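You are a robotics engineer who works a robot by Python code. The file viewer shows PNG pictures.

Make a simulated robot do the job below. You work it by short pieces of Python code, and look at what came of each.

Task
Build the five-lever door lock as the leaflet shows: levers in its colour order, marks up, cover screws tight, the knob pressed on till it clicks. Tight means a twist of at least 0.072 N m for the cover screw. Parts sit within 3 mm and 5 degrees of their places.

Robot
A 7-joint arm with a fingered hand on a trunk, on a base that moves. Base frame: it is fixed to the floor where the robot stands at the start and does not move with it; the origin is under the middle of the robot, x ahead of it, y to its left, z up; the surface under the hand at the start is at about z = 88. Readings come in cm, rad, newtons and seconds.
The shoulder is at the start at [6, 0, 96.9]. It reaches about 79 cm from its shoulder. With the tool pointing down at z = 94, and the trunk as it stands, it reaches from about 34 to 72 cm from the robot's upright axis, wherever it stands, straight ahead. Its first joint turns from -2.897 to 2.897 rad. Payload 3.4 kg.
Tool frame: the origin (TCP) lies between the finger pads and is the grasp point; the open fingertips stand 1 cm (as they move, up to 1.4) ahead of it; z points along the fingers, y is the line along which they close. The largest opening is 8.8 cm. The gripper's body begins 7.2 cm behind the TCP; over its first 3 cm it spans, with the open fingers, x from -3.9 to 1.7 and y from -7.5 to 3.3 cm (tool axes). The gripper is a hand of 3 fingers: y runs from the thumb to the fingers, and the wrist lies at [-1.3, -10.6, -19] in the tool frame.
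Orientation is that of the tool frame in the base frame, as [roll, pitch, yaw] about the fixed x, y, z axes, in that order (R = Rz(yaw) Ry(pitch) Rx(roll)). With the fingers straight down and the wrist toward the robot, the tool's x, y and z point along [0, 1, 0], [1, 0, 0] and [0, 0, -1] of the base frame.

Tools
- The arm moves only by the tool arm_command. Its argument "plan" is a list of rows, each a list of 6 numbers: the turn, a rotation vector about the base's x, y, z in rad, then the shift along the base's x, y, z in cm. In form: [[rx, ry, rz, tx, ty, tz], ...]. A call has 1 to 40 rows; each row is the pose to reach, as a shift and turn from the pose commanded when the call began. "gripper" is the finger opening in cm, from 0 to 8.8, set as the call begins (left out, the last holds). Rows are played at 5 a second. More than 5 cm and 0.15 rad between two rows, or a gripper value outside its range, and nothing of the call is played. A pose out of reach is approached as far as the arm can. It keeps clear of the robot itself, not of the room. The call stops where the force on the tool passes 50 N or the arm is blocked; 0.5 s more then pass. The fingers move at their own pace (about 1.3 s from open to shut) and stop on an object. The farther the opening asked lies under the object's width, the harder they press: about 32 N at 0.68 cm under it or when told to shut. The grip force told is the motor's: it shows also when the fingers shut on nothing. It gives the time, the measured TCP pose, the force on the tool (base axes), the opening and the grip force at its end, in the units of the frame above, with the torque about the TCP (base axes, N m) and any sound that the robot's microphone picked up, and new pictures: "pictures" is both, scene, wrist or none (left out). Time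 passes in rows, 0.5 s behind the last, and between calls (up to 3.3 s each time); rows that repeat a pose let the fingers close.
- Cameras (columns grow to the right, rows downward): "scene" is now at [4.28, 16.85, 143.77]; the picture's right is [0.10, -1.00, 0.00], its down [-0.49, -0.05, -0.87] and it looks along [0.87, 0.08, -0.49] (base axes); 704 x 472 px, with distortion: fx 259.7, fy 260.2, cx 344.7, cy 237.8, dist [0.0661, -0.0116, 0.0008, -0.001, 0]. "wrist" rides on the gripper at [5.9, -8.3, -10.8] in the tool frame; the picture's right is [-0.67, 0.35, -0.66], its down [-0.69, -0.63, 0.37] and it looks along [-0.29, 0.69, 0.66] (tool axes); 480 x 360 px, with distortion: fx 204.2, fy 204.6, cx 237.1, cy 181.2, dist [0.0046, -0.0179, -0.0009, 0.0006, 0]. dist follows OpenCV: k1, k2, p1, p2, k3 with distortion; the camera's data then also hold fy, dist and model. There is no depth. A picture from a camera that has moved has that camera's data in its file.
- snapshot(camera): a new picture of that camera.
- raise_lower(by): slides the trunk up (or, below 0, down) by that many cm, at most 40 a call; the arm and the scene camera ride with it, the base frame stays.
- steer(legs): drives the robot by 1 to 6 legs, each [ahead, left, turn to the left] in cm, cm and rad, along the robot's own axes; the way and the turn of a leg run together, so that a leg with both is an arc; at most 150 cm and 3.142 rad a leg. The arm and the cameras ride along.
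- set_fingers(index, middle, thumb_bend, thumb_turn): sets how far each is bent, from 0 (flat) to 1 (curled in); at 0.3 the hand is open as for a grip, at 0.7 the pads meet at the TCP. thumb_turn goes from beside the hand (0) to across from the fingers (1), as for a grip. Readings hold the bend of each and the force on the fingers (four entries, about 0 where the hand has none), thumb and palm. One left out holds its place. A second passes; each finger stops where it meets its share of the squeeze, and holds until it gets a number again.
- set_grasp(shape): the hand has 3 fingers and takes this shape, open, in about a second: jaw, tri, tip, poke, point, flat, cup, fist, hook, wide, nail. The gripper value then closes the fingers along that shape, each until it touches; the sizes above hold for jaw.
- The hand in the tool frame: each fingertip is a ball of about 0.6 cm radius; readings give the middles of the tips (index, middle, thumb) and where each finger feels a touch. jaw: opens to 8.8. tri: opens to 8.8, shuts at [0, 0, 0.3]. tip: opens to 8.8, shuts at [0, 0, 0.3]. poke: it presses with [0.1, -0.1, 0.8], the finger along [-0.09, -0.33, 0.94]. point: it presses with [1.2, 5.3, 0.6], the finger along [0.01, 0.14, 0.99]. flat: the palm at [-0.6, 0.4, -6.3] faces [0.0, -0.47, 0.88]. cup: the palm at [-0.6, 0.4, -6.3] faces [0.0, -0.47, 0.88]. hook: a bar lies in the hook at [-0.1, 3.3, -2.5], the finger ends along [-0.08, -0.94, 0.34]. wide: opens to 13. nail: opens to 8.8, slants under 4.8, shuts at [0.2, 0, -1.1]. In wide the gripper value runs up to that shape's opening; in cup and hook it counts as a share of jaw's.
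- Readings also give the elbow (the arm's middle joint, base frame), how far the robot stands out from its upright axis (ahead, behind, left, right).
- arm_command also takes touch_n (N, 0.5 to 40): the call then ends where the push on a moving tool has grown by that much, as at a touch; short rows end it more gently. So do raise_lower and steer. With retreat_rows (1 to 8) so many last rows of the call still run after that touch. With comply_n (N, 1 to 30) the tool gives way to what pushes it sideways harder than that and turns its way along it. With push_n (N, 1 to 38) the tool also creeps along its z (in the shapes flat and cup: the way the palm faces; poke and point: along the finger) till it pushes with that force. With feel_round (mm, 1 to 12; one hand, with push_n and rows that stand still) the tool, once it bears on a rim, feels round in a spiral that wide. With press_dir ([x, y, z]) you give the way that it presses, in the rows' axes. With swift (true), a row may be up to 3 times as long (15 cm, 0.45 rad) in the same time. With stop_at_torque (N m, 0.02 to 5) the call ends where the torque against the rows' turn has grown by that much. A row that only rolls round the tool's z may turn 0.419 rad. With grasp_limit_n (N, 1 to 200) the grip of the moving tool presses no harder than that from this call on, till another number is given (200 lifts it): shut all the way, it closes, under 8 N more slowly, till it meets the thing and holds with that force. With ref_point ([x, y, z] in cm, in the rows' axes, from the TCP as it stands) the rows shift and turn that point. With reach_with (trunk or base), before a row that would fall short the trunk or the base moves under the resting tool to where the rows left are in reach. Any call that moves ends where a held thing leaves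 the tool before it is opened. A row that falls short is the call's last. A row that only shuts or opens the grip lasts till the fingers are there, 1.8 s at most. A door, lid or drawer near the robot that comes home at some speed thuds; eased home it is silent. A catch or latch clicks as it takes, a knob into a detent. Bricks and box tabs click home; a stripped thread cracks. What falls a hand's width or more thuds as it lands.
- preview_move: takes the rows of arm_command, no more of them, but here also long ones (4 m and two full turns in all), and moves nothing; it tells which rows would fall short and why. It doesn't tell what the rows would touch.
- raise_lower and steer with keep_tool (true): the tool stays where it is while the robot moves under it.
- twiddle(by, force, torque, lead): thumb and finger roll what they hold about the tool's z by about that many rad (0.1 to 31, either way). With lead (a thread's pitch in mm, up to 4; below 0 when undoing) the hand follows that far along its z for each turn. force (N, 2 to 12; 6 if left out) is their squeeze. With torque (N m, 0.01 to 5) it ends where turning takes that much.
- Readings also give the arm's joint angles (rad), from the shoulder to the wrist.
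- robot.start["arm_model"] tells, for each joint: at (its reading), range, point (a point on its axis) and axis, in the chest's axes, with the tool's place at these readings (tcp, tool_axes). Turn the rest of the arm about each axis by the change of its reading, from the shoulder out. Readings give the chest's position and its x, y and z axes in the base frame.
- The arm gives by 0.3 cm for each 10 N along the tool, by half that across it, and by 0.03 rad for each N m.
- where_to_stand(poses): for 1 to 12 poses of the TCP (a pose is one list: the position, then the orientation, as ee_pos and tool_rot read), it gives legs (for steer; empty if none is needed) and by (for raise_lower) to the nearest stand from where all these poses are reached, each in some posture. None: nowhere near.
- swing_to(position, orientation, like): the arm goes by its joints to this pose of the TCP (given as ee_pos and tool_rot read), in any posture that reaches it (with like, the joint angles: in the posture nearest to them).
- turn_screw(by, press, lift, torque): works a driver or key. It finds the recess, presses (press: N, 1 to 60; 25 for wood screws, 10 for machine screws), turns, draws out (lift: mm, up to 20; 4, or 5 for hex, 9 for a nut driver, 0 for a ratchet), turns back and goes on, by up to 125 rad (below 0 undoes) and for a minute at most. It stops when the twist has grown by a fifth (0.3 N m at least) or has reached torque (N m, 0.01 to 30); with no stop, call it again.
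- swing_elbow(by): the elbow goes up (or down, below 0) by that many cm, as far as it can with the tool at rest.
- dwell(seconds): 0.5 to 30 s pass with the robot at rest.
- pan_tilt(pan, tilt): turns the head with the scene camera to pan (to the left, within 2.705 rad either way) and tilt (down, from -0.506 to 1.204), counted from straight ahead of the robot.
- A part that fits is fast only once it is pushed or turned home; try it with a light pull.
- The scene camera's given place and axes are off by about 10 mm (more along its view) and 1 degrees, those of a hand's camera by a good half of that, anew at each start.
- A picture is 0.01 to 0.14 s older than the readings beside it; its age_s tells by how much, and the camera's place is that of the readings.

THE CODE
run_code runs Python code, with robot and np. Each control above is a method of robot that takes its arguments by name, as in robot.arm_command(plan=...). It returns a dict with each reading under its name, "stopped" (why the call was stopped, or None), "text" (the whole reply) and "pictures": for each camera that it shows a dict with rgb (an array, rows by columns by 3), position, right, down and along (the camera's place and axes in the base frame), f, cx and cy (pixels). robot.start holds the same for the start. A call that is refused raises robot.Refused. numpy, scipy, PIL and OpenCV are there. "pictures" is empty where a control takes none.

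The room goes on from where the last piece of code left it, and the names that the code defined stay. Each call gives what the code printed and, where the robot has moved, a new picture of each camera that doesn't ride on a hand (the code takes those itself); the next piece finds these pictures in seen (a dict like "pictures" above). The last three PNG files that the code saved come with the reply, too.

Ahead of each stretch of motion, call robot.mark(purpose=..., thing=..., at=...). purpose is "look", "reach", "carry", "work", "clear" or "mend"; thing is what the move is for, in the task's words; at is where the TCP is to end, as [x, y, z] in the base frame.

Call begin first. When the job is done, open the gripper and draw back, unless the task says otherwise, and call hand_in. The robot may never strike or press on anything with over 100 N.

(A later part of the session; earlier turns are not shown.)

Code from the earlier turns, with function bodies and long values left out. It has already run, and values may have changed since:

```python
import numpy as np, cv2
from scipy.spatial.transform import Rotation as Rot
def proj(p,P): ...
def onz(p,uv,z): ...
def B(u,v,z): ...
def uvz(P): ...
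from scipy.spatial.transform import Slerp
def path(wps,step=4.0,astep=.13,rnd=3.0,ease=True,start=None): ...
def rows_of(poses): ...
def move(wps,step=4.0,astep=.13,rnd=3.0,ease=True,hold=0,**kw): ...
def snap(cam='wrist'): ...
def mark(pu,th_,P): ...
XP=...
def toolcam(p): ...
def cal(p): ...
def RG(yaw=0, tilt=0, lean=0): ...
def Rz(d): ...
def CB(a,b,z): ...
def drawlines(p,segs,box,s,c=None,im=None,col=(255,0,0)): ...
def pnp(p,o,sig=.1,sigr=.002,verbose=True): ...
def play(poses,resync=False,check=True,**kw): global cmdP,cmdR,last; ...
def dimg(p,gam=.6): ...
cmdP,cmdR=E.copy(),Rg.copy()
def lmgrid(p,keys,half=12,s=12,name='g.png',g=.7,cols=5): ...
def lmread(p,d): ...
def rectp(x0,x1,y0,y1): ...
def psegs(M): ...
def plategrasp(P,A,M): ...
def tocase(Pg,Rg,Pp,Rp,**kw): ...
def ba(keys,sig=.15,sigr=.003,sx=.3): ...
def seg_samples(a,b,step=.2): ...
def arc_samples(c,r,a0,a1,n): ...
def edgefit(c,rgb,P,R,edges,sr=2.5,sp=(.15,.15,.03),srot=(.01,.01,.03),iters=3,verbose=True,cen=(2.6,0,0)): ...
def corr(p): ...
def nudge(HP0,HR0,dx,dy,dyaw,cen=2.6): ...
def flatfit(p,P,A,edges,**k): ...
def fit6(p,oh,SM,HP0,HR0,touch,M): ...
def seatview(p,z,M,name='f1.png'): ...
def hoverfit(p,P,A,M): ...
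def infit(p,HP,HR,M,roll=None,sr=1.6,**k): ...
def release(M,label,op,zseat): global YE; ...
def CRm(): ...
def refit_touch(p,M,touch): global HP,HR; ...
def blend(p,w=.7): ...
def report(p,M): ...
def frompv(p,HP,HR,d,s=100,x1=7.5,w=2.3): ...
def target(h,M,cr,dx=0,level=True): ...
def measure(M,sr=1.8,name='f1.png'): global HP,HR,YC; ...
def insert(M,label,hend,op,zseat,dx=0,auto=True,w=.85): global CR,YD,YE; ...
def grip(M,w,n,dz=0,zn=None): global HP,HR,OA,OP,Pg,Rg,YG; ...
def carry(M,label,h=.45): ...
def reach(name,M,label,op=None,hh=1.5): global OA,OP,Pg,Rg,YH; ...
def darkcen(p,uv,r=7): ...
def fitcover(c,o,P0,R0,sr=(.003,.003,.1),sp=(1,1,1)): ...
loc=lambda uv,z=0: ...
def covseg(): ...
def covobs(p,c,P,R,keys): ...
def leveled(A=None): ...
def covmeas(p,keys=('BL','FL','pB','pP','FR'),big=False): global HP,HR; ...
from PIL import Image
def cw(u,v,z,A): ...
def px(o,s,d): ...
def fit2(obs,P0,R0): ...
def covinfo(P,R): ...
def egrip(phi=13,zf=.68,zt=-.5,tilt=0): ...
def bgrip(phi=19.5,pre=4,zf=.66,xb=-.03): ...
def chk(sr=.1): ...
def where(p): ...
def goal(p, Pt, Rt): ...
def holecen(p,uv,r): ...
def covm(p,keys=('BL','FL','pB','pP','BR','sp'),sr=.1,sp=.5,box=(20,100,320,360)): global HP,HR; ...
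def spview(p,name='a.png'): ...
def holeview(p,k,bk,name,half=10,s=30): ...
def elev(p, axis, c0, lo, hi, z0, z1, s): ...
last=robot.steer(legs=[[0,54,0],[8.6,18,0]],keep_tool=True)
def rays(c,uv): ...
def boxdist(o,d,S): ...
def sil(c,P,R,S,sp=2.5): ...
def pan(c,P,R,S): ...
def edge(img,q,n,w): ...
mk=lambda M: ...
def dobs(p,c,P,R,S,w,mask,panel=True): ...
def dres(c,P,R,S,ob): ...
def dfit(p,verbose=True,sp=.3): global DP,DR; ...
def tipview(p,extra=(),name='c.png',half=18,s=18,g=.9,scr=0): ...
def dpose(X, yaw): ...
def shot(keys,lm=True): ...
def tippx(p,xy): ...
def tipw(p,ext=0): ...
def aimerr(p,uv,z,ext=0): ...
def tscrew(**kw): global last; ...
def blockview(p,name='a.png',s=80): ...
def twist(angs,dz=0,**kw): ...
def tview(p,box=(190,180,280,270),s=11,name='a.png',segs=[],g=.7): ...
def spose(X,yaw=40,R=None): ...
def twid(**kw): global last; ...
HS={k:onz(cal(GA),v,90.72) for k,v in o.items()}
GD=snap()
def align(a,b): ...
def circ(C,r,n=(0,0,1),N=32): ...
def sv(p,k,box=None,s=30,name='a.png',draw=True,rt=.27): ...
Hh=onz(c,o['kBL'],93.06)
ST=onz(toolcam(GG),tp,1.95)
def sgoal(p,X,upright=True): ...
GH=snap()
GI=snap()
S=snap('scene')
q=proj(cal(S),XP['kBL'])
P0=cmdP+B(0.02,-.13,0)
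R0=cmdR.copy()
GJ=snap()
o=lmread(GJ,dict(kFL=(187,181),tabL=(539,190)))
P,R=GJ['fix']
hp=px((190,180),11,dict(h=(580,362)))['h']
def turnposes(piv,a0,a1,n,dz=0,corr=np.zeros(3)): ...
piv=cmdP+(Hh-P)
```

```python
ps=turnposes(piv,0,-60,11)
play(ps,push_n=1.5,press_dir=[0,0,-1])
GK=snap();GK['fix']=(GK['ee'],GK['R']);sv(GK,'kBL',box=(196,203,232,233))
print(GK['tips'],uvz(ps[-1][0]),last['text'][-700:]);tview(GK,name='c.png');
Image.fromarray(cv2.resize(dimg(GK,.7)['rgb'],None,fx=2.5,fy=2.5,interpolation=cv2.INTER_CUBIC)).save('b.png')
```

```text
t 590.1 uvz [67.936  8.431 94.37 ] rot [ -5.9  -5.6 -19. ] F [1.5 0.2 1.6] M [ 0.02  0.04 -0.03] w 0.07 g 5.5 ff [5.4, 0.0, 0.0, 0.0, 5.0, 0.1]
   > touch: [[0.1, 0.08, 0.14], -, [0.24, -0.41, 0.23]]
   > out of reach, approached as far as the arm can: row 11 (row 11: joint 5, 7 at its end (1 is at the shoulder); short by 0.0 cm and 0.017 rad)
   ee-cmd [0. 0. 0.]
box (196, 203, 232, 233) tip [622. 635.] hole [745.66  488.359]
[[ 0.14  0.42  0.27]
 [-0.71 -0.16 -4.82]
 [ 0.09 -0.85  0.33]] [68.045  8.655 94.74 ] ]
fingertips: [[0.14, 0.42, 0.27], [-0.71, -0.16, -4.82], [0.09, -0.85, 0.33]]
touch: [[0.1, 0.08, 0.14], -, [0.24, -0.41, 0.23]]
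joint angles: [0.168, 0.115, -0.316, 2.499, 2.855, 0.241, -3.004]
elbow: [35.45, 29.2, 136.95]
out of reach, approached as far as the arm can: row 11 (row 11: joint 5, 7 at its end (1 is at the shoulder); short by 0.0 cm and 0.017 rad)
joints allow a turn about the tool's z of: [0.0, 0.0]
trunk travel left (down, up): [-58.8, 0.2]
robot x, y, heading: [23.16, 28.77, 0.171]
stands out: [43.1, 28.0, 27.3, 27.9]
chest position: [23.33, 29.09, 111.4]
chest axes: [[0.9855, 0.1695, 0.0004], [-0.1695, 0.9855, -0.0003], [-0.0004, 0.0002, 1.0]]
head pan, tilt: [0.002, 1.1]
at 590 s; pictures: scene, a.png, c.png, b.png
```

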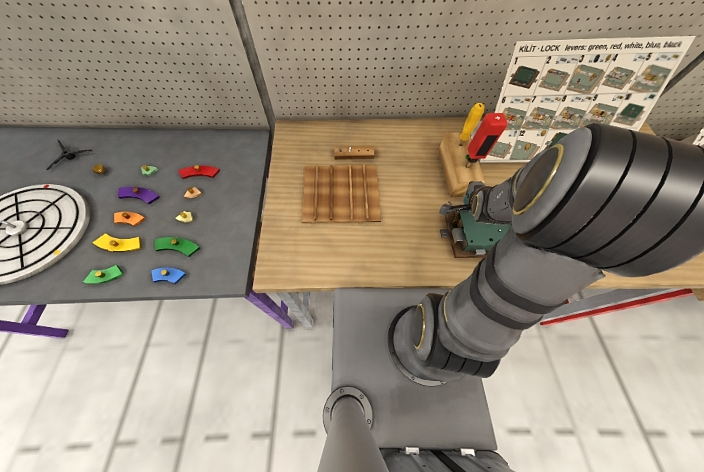

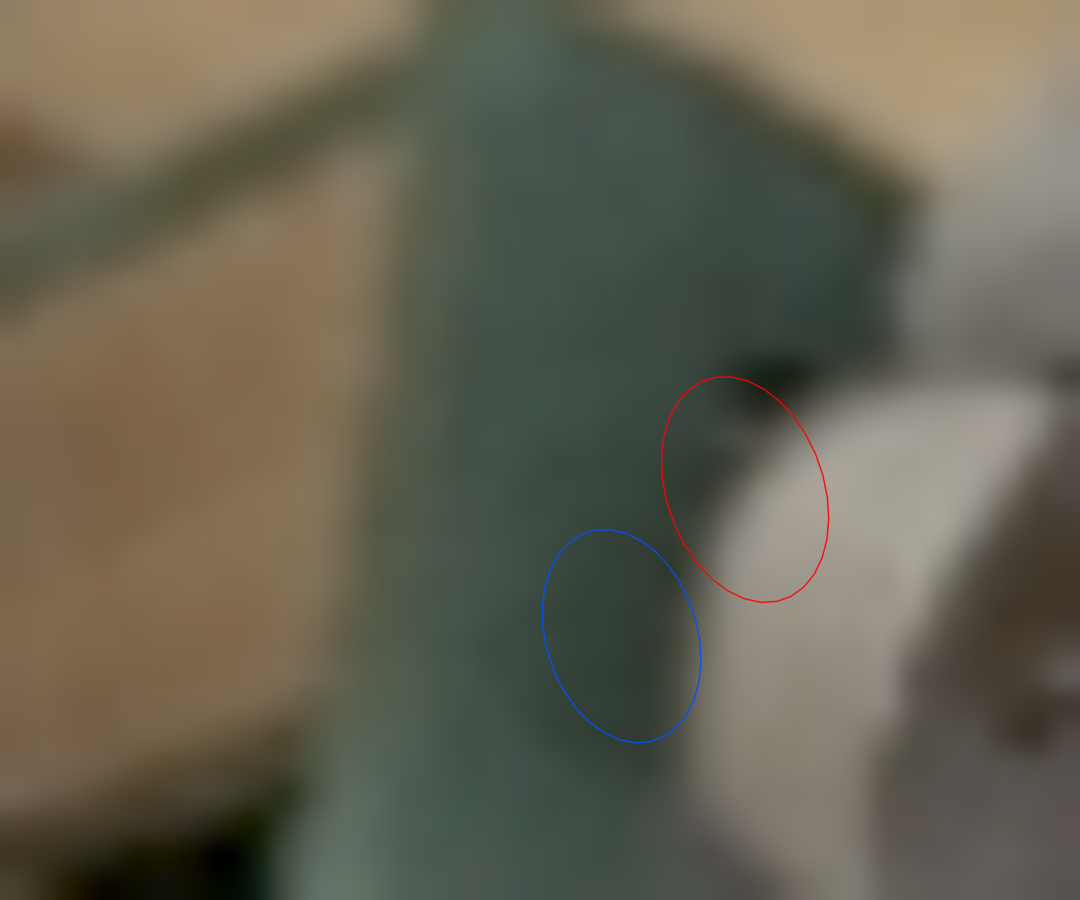

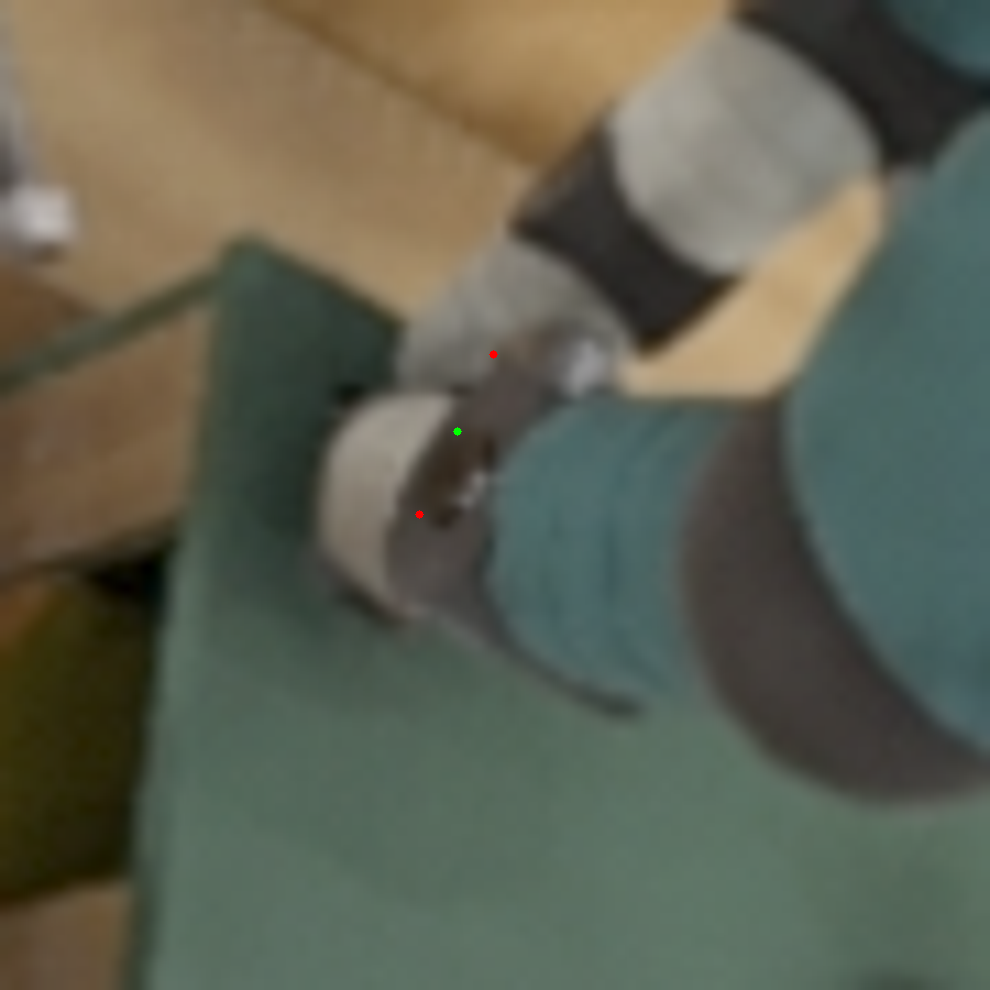

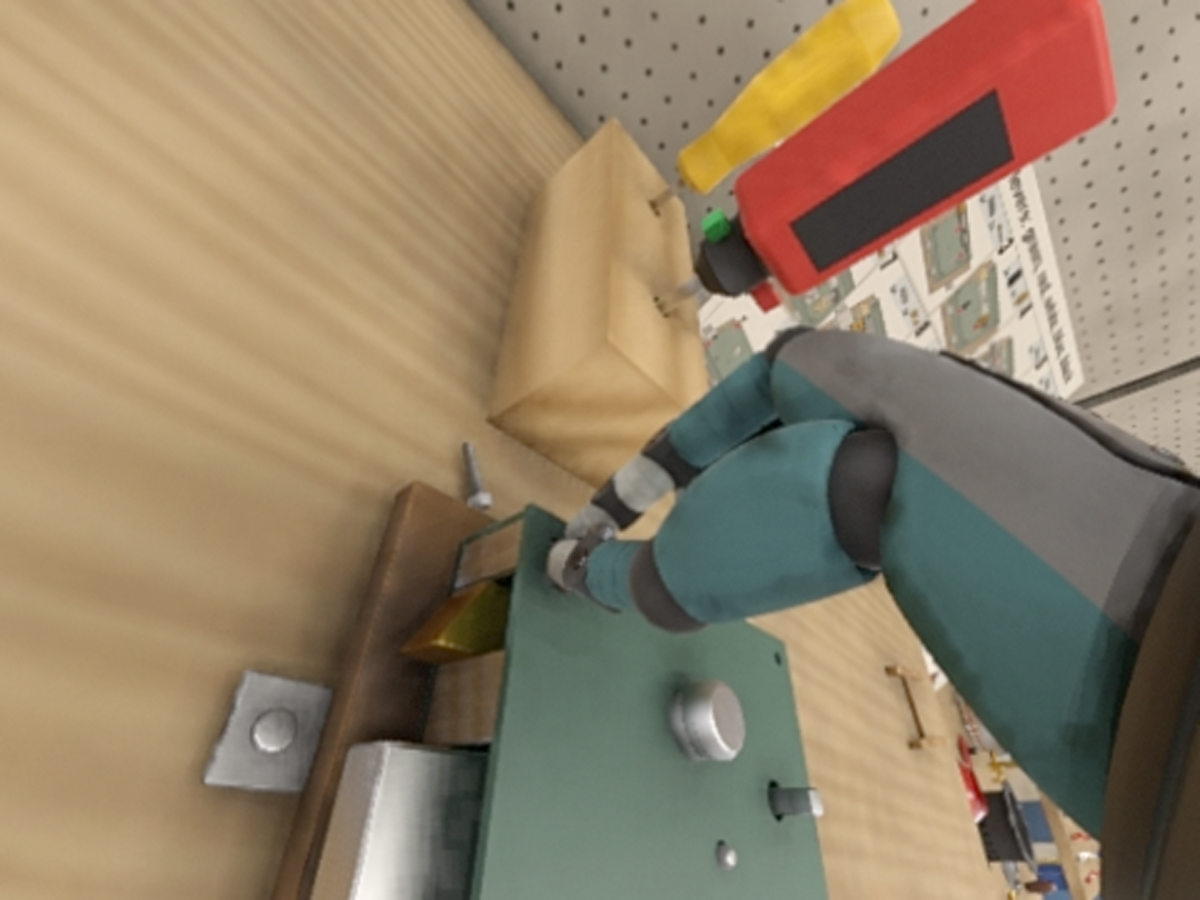

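```python
mark('clear','cover screw',cmdP+np.array([0,0,3]))
play([(cmdP,cmdR)]*2,gripper=1.8,check=False)
GL=snap();GL['fix']=(GL['ee'],GL['R']);tview(GL,name='a.png');print(last['text'][-600:])
lmgrid(GL,['cBL','tabL','kBR','kbt','pinP','post'],half=16,s=10,cols=3,name='b.png')
```

```text
t 592.1 uvz [67.886  8.491 94.36 ] rot [ -5.9  -5.6 -19. ] F [-1.3  0.   3. ] M [0.02 0.06 0.  ] w 1.93 g 0.1 ff [0.0, 0.0, 0.0, 0.1, 2.5, 0.1]
   > mean force: [0.52, 0.27, 1.44]
   > touch: [-, -, [0.22, -2.16, 1.09]]
   ee-cmd [-0.05  0.06 -0.01]
93, 0.6, 1.0]
finger forces: [0.0, 0.0, 0.0, 0.1, 2.5, 0.1]
fingertips: [[0.06, 1.53, 0.29], [-0.74, -0.34, -3.99], [0.05, -1.76, 0.29]]
touch: [-, -, [0.22, -2.16, 1.09]]
joint angles: [0.166, 0.112, -0.318, 2.499, 2.855, 0.234, -3.004]
elbow: [35.45, 29.2, 136.95]
joints allow a turn about the tool's z of: [0.0, 0.0]
trunk travel left (down, up): [-58.8, 0.2]
robot x, y, heading: [23.16, 28.77, 0.171]
stands out: [43.5, 28.0, 27.3, 27.9]
chest position: [23.29, 29.1, 111.4]
chest axes: [[0.9855, 0.1696, 0.0007], [-0.1696, 0.9855, -0.0005], [-0.0008, 0.0003, 1.0]]
head pan, tilt: [0.002, 1.1]
at 592 s; pictures: scene, a.png, b.png
```

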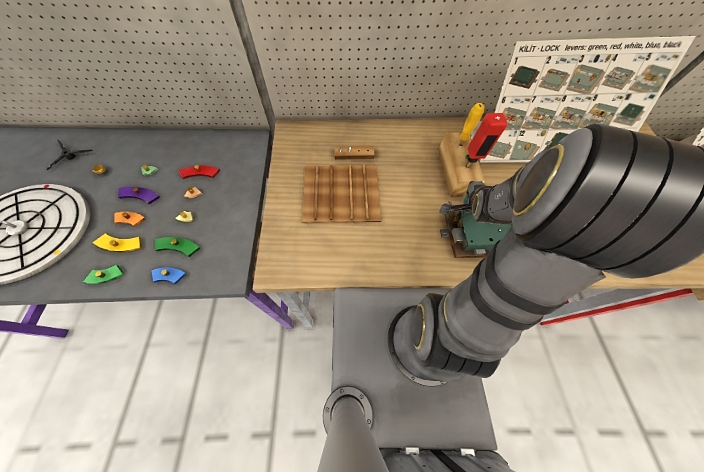

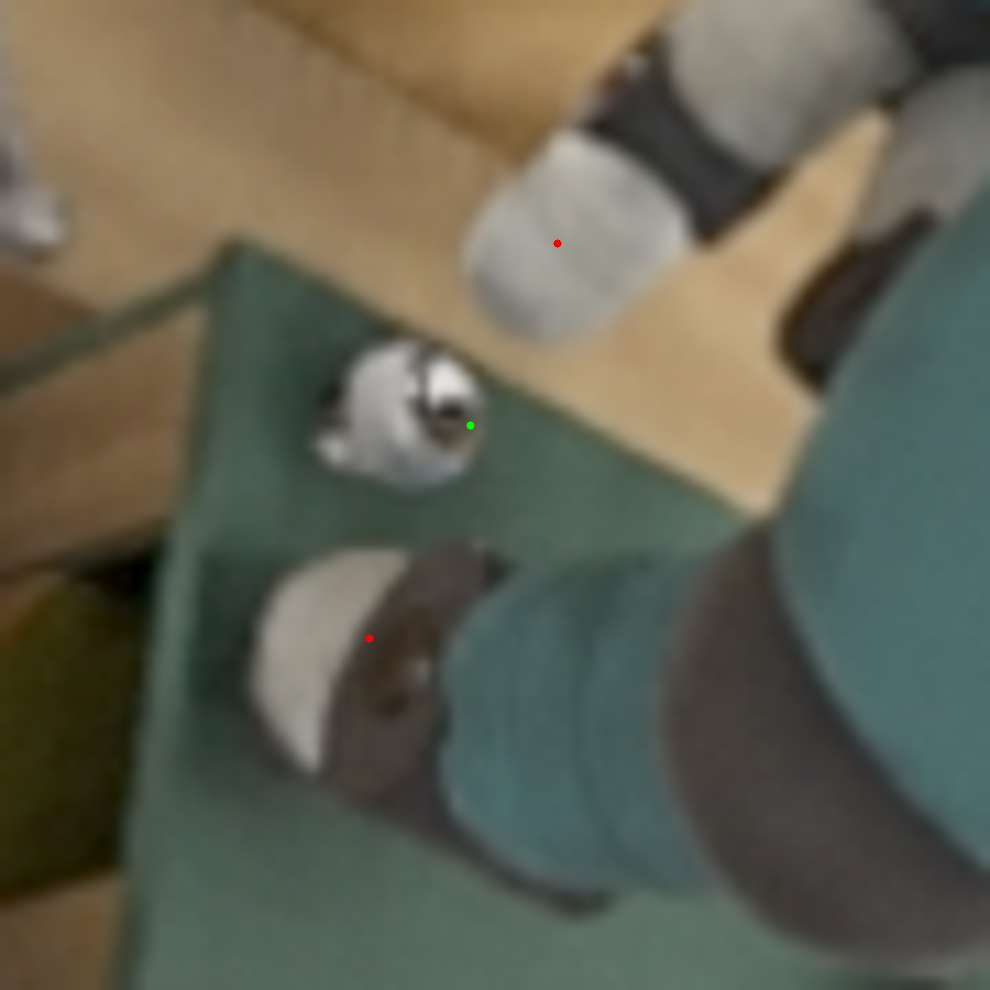

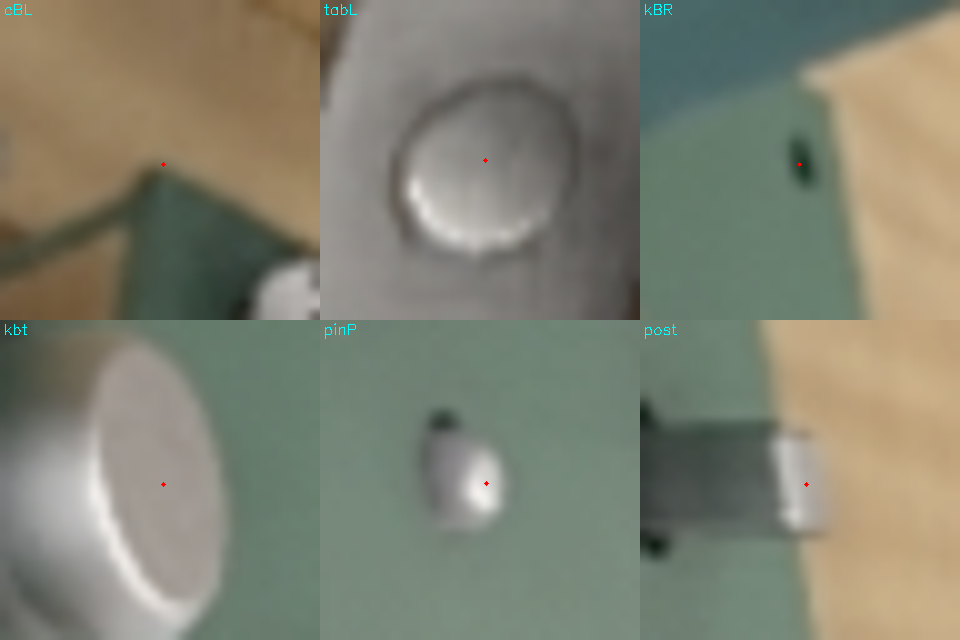

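```python
o=lmread(GL,dict(cBL=(157,163),tabL=(485,167),kBR=(801,161),kbt=(160,468)))
pnp(GL,o);c=cal(GL)
hp=px((190,180),11,dict(h=(440,405)))['h']
for z in [93.6,93.8,94.0,94.2]: print(z,uvz(onz(c,hp,z)-Hh))
Image.fromarray(drawlines(dimg(GL,.7),[],(172,168,212,212),22)).save('c.png')
P=B(92.88,39.17,90.72)
mark('reach','cover screw',P)
Rm=Slerp([0,1],Rot.from_matrix([cmdR,RG(40)]))
wps=[(cmdP+np.array([0,0,2.0]),Rm(.1).as_matrix()),(B(74,16,99),Rm(.7).as_matrix()),(B(90.5,36,96.5),RG(40)),(P+np.array([0,0,1.9]),RG(40))]
ps=path(wps,3.6,.13,2.5,True);r=robot.preview_move(plan=rows_of(ps));print(len(ps),r['text'])
```

```text
pnp [-0.015 -0.016  0.023] [ 0.07  -0.072 -0.15 ] {'cBL': [0.2, 0.0], 'tabL': [-0.1, -0.6], 'kBR': [-0.3, -0.1], 'kbt': [0.2, 1.2]}
93.6 [ 0.137 -0.354  0.54 ]
93.8 [-0.007 -0.163  0.74 ]
94.0 [-0.15   0.029  0.94 ]
94.2 [-0.293  0.22   1.14 ]
17 every row is in reach
fingertips at the last pose, as now bent (base frame): [[85.7, 56.0, 92.2], [85.0, 54.2, 96.5], [83.5, 53.5, 92.2]]
at 592 s; pictures: scene, c.png
```

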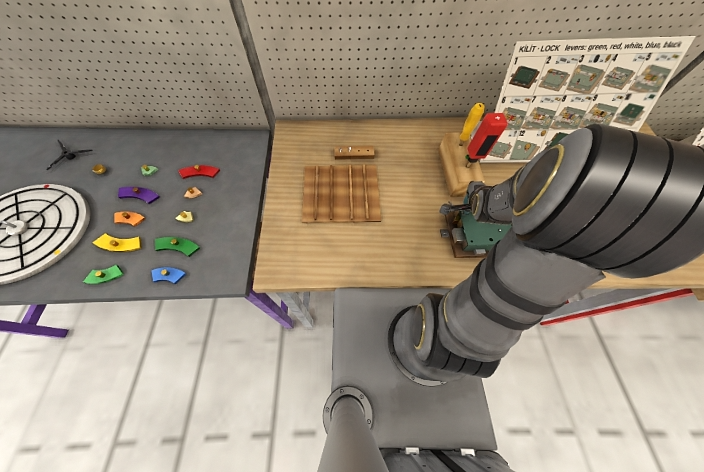

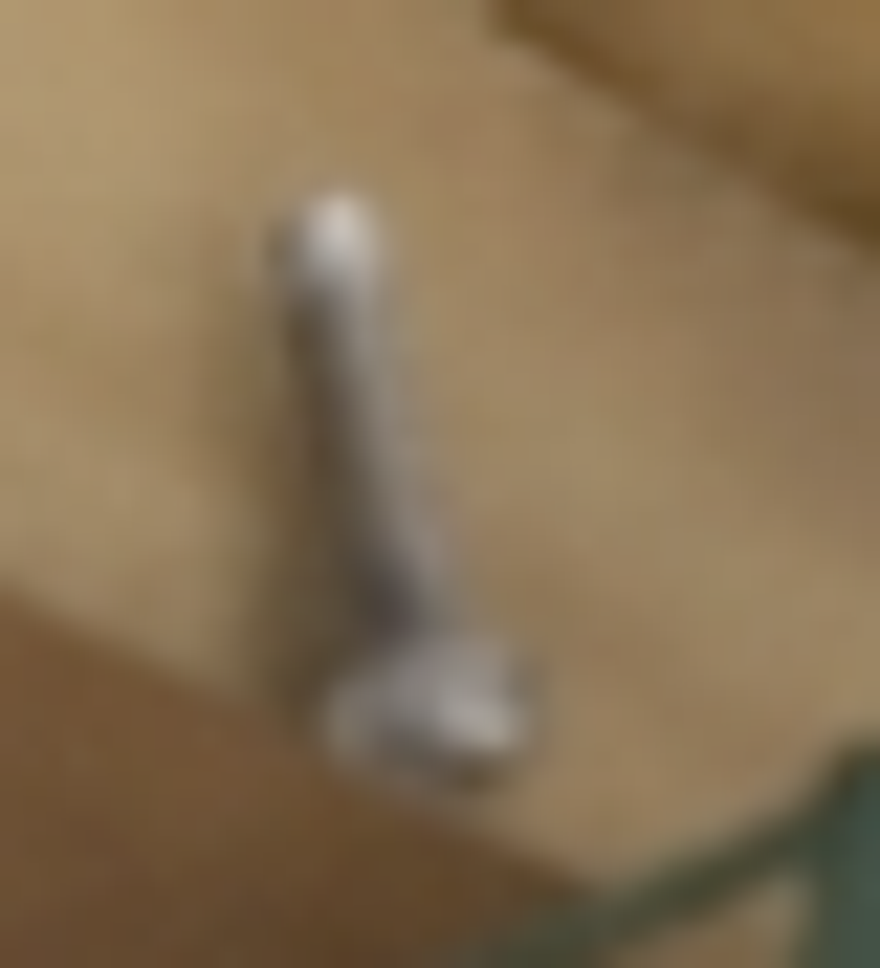

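```python
fo=px((172,168),22,dict(tip=(330,232),head=(430,715)))
FT,FHd=onz(c,fo['tip'],88.28),onz(c,fo['head'],88.5);print(uvz(FT),uvz(FHd),np.linalg.norm(FT-FHd))
play(ps)
GM=snap();GM['fix']=(GM['ee'],GM['R']);tview(GM,box=(170,150,270,250),s=10)
print((proj(cal(GM),HS['s2'])+.5-np.array([170,150]))*10,last['joint angles'])
```

```text
[73.57   9.636 88.28 ] [71.359  8.72  88.5  ] 2.4036042212585507
t 596.8 uvz [92.913 39.283 92.54 ] rot [-0.3  0.1 39.7] F [-0.3 -0.  -0.7] M [-0.01 -0.01  0.  ] w 1.78 g 0.0 ff [0.0, 0.0, 0.0, 0.1, 0.0, 0.0]
   ee-cmd [ 0.033  0.113 -0.08 ]
[511.663 746.111] [-0.183, 0.956, -0.073, 1.127, 0.696, 0.597, -1.037]
at 597 s; pictures: scene, a.png
```

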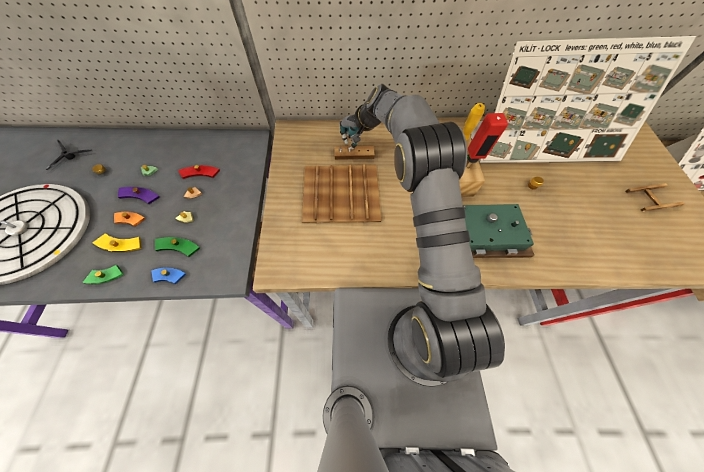

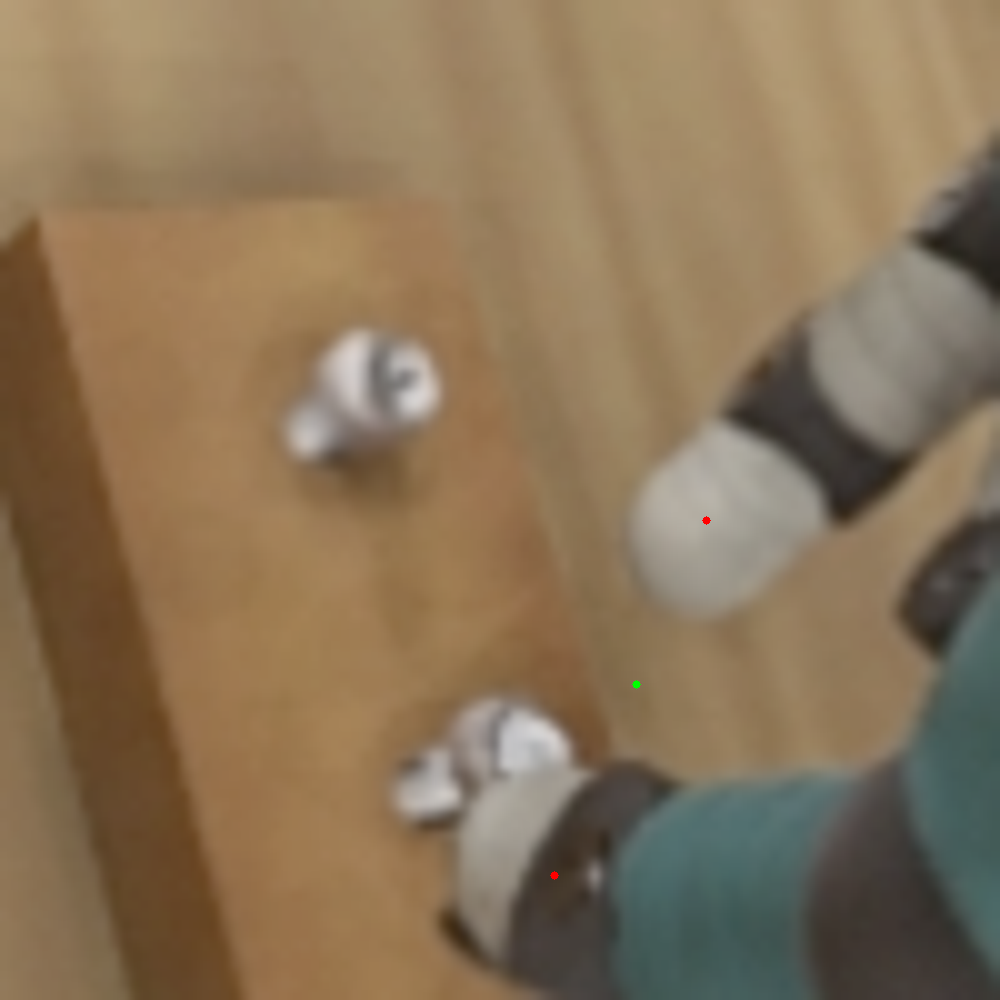

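```python
GM['fix']=((GM['ee']+cmdP)/2,GM['R'])
o=px((170,150),10,dict(s2=(530,746),s1=(400,377)))
HS.update({k:onz(cal(GM),v,90.72) for k,v in o.items()});print({k:uvz(v) for k,v in HS.items()})
Pn=HS['s2']+np.array([0,0,-.05])-cmdR@np.array([0.04,-0.05,0])
move([(cmdP+Pn-GM['fix'][0],RG(40))],step=1.0,touch_n=2.5)
GN=snap();GN['fix']=((GN['ee']+Pn)/2,GN['R']);tview(GN);
```

```text
{'s3': array([92.949, 36.149, 90.72 ]), 's2': array([93.067, 39.061, 90.72 ]), 's1': array([92.829, 42.08 , 90.72 ])}
t 598.1 uvz [93.201 39.13  90.73 ] rot [-0.3  0.1 39.8] F [-0.1  0.4  0.8] M [ 0.   -0.04 -0.03] w 1.79 g 0.1 ff [0.7, 0.0, 0.0, 0.0, 0.0, 0.0]
   > touch: [[0.24, 1.64, 0.99], -, -]
   ee-cmd [0.087 0.125 0.02 ]
at 598 s; pictures: scene, a.png
```

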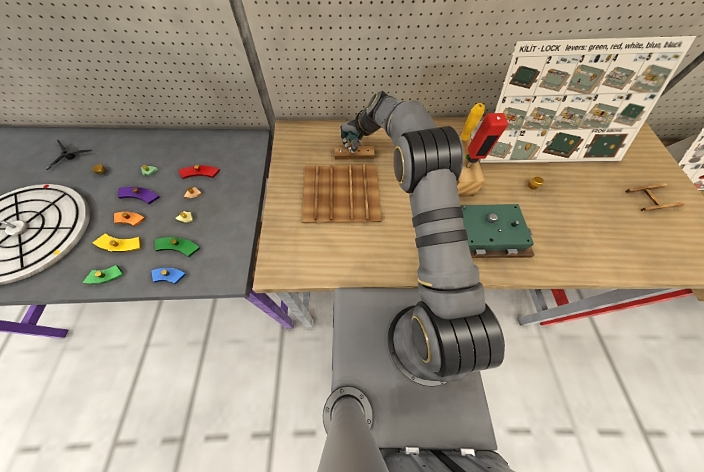

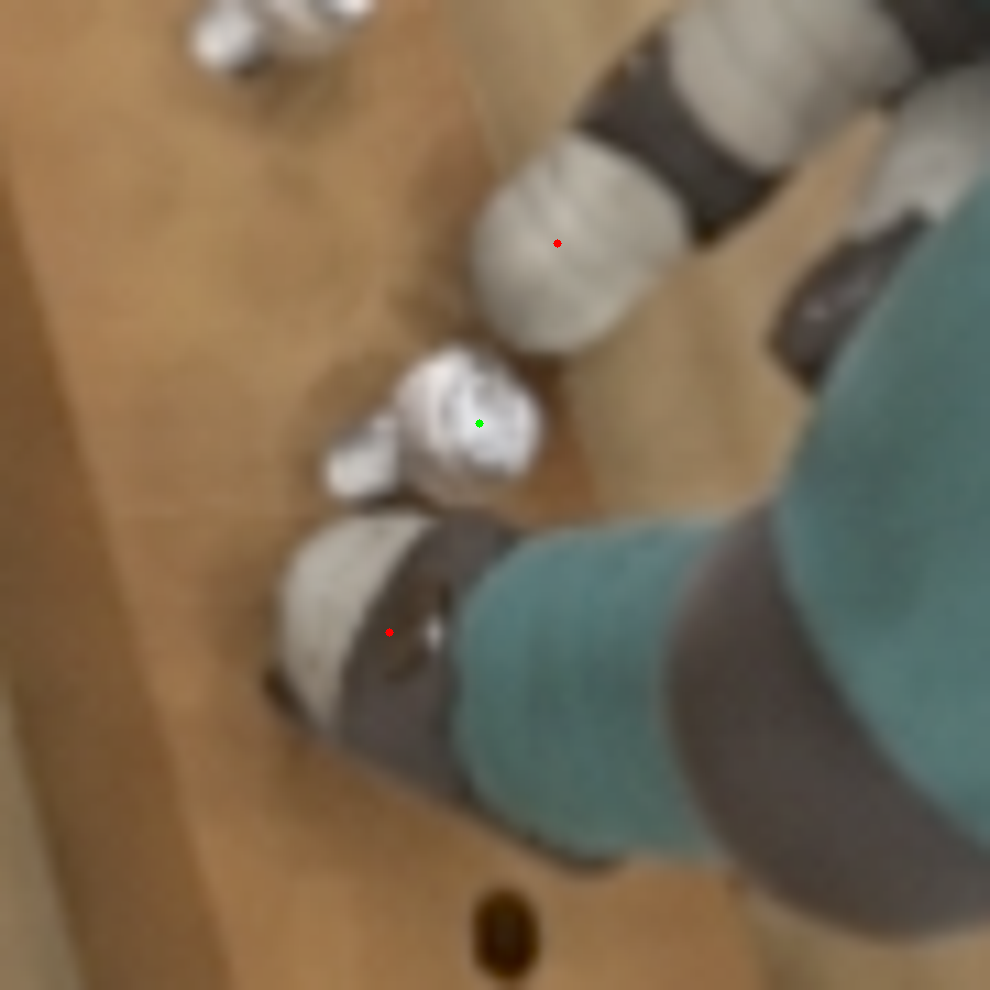

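```python
play([(cmdP+np.array([0,0,.02]),cmdR)]*3,gripper=0.0,grasp_limit_n=6)
print(last['fingertips'])
mark('carry','cover screw',CB(5.10,-6.88,95))
move([(cmdP+np.array([0,0,2.4]),cmdR)],step=.8)
GO=snap();GO['fix']=((GO['ee']+cmdP)/2,cmdR);tview(GO);print(GO['tips'],last.get('touch'))
```

```text
t 600.3 uvz [93.162 39.198 90.5  ] rot [-0.3  0.1 39.7] F [1.9 0.1 0. ] M [ 0.   -0.04  0.02] w 0.0 g 6.2 ff [0.0, 0.1, 0.0, 0.0, 0.0, 0.0]
   > mean force: [0.44, 0.19, -0.21]
   > stopped in row 3: the held thing left the tool
   ee-cmd [0. 0. 0.]
[[0.19, 0.17, 0.28], [-0.69, -0.24, -4.23], [-0.06, -0.49, 0.17]]
t 602.6 uvz [93.212 39.138 93.06 ] rot [-0.3  0.1 39.7] F [0.1 0.6 0.3] M [-0.    0.03 -0.03] w 0.0 g 6.1 ff [0.0, 0.0, 0.0, 0.0, 0.0, 0.0]
   ee-cmd [ 0.05 -0.06  0.16]
[[ 0.26  0.36  0.33]
 [-0.74 -0.34 -4.28]
 [-0.15 -0.33  0.31]] None
at 603 s; pictures: scene, a.png
```

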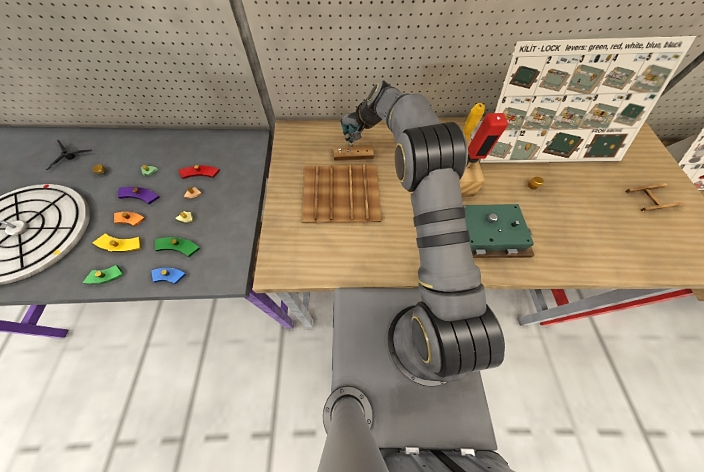

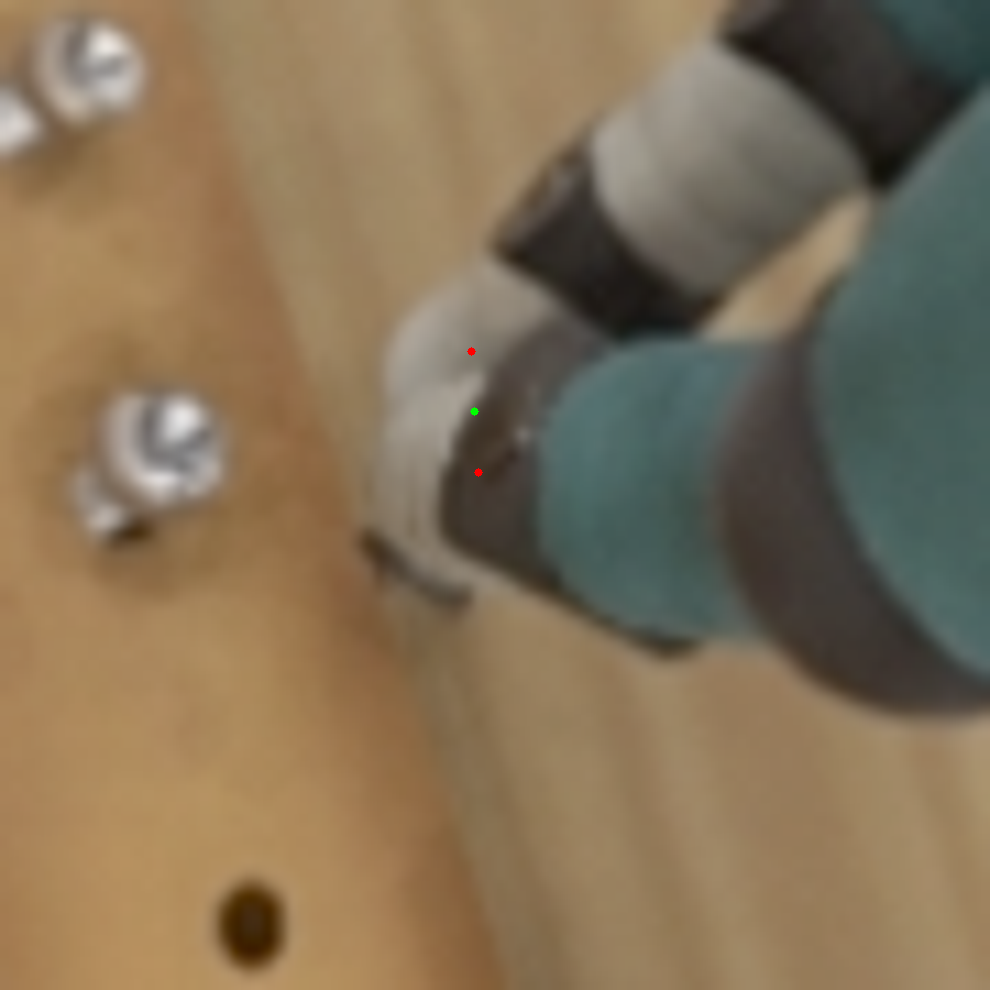

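```python
def crop(p,box,s,g=.7): return drawlines(dimg(p,g),[],box,s)
Image.fromarray(crop(GO,(140,130,280,340),5)).save('a.png')
Image.fromarray(crop(GN,(160,130,300,340),5)).save('b.png')
Image.fromarray(crop(GD,(140,100,280,310),5)).save('c.png')
```

```text
at 603 s; pictures: a.png, b.png, c.png
```

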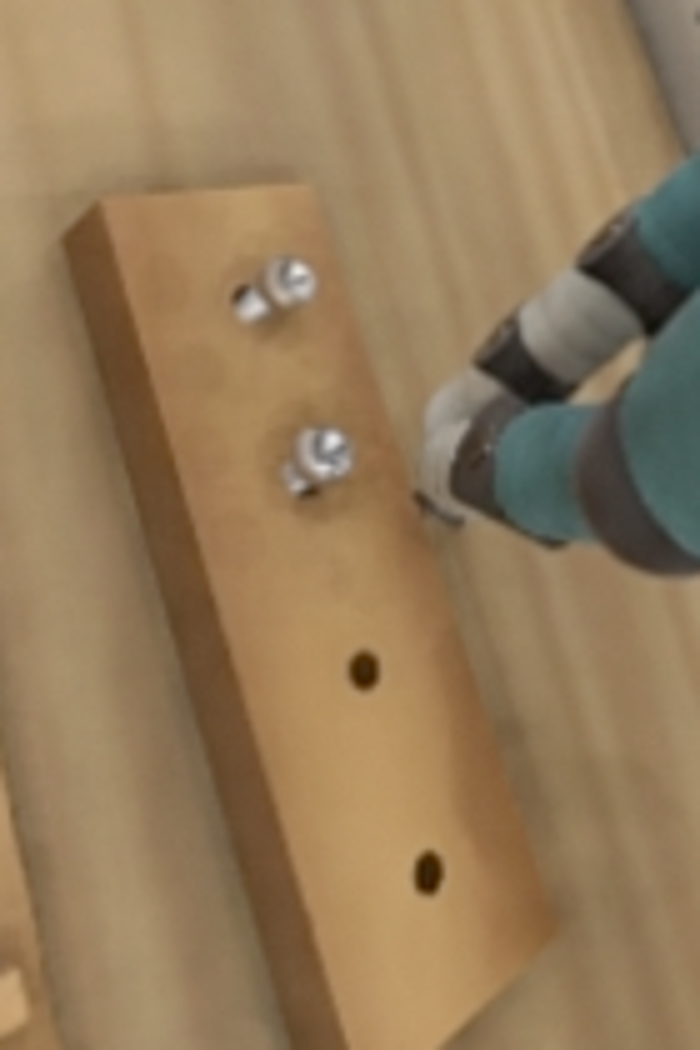

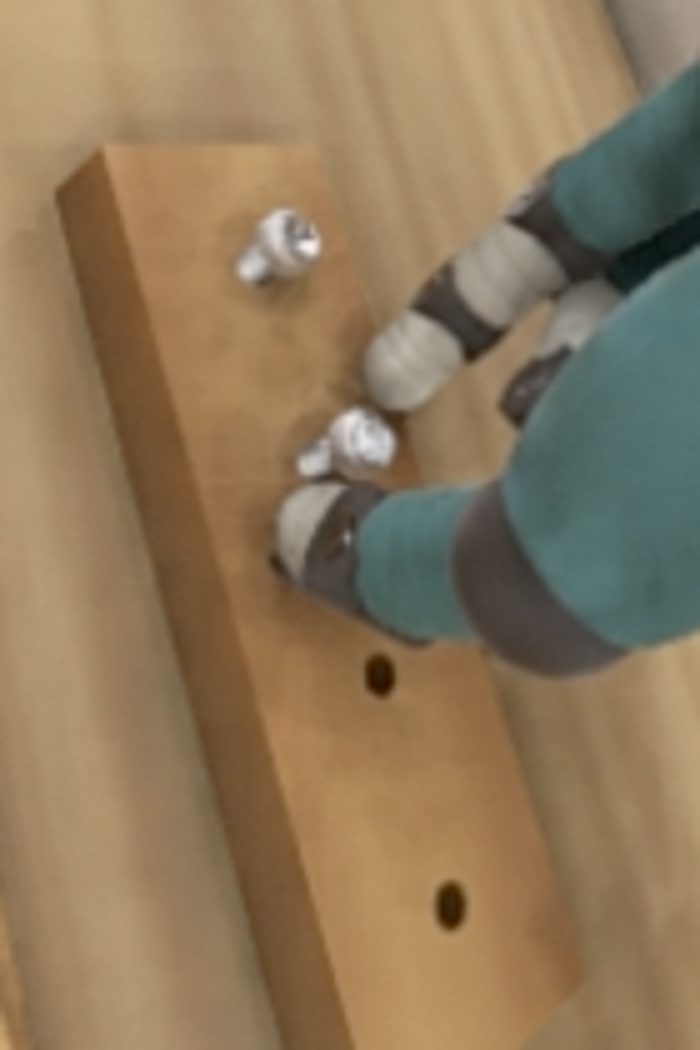

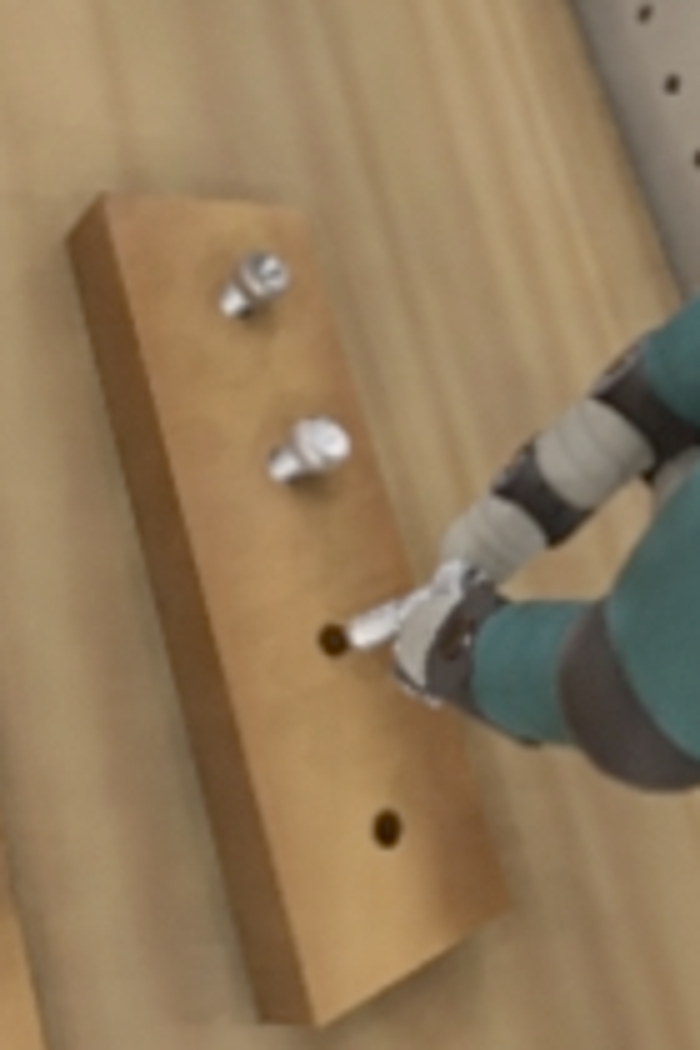

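```python
OB={'GO':px((140,130),5,dict(h4=(428,873),h3=(364,670),cA=(101,199),cB=(311,184),cC=(558,933))),
'GN':px((160,130),5,dict(h4=(450,906),h3=(380,676),cA=(106,146),cB=(319,145),cC=(588,982))),
'GD':px((140,100),5,dict(h4=(387,829),h3=(333,640),cA=(104,193),cB=(305,208),cC=(512,907)))}
def bdist(p,o,zt):
    q=dict(p);q['fix']=(np.r_[p['ee'][:2],zt],p['R']);c=cal(q);X={k:onz(c,v,89.45) for k,v in o.items()}
    n=lambda a,b:np.linalg.norm(X[a]-X[b])
    return np.array([n('h4','h3'),n('h4','cA'),n('h4','cB'),n('cC','cA'),n('cC','cB')]),c['position'][2]-89.45
for n in OB:
    p=globals()[n];d,h=bdist(p,OB[n],p['ee'][2]);print(n,p['ee'][2],p['cmd'][0][2],d,d[1:].sum(),h)
```

```text
GO 93.06 92.9 [ 3.045 11.293 11.306 13.688 13.105] 49.391400393767675 14.074001340594009
GN 90.73 90.71000000000001 [ 3.056 11.391 11.449 13.891 13.329] 50.05976974914171 11.74400134059401
GD 93.24 93.07000000000001 [ 3.066 11.343 11.401 13.769 13.219] 49.73094092362885 14.237619801692531
at 603 s; pictures: none, as the robot has not moved
```

```python
GO['fix']=(np.r_[GO['ee'][:2],93.02],GO['R']);c=cal(GO)
X={k:onz(c,v,89.45) for k,v in OB['GO'].items()}
GN['fix']=(np.r_[GN['ee'][:2],90.54],GN['R']);Xn={k:onz(cal(GN),v,89.45) for k,v in OB['GN'].items()}
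o=px((190,180),11,dict(h=(497,420),b=(360,468)));P,R=GN['fix']
print('GN head',R.T@(onz(cal(GN),o['h'],90.63)-P),'base',R.T@(onz(cal(GN),o['b'],89.45)-P),'hole',R.T@(2*Xn['h3']-Xn['h4']-P))
dirb=(X['cA']+X['cB'])/2-X['h4'];dirb/=np.linalg.norm(dirb);print(uvz(dirb),uvz((X['h3']-X['h4'])/3))
h2=X['h3']+3*dirb;h1=X['h3']+6*dirb
o=px((190,180),11,dict(s2=(172,437),s1=(97,60),b2=(108,507)))
hd=onz(c,o['s2'],90.61);hd1=onz(c,o['s1'],90.61);print('h2',uvz(h2),'head',uvz(hd),'base',uvz(onz(c,o['b2'],89.45)),'h1',uvz(h1),'head1',uvz(hd1))
im=drawlines(dimg(GO,.6),circ(h2,.28)+circ(hd,.42)+circ(h1,.28)+circ(hd1,.42)+circ(X['h3'],.28),(175,170,235,275),10,c=c);Image.fromarray(im).save('a.png')
```

```text
GN head [ 0.102 -0.232 -0.09 ] base [ 0.235 -0.37   1.09 ] hole [ 0.189 -0.363  1.091]
[-0.055  0.999  0.   ] [-0.057  1.011  0.   ]
h2 [92.584 39.381 89.45 ] head [92.35 39.69 90.61] base [92.476 39.43  89.45 ] h1 [92.421 42.377 89.45 ] head1 [92.569 42.43  90.61 ]
at 603 s; pictures: a.png
```

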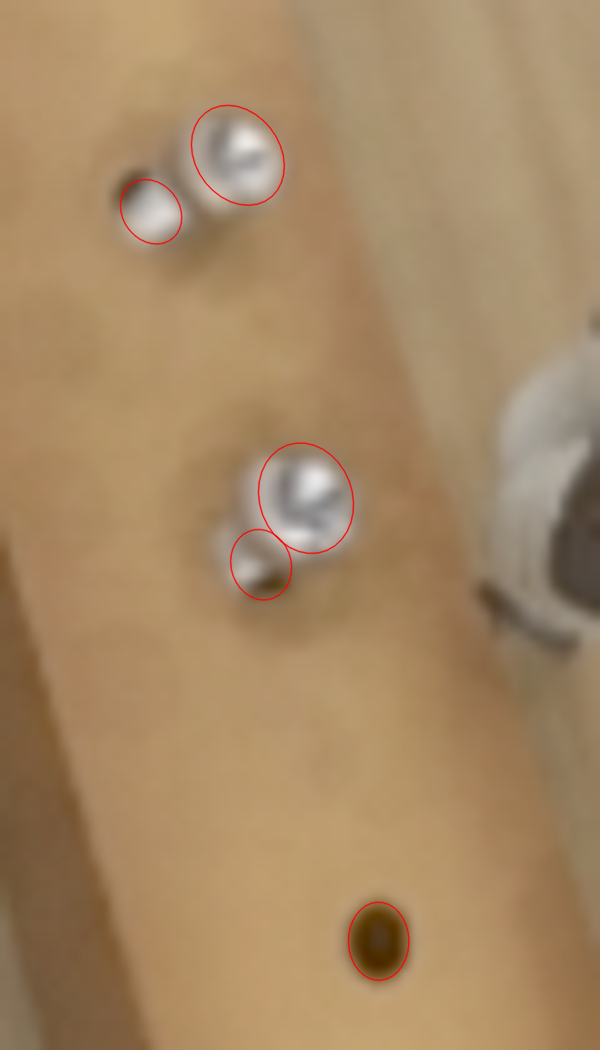

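```python
pp=hd+(h2-hd)*.22;pp[2]=90.68
Pn=pp-cmdR@np.array([0.0,-0.05,0]);off=cmdP-GO['fix'][0]
mark('mend','cover screw',Pn)
play([(cmdP+(Pn+off-cmdP)*np.array([f,f,g]),cmdR) for f,g in ((.3,0),(.7,0.05),(1,.15),(1,.4),(1,.7),(1,.92),(1,1))],gripper=1.9,touch_n=2.5)
GP=snap();GP['fix']=(Pn,GP['R']);tview(GP);Image.fromarray(crop(GP,(160,130,300,340),5)).save('b.png')
```

```text
t 604.7 uvz [92.365 39.745 90.71 ] rot [-0.3  0.2 39.8] F [-0.4 -1.1 -0.5] M [-0.03 -0.01  0.03] w 1.79 g 0.0 ff [0.0, 0.1, 0.0, 0.0, 0.1, 0.0]
   ee-cmd [-0.025  0.031  0.15 ]
at 605 s; pictures: scene, a.png, b.png
```

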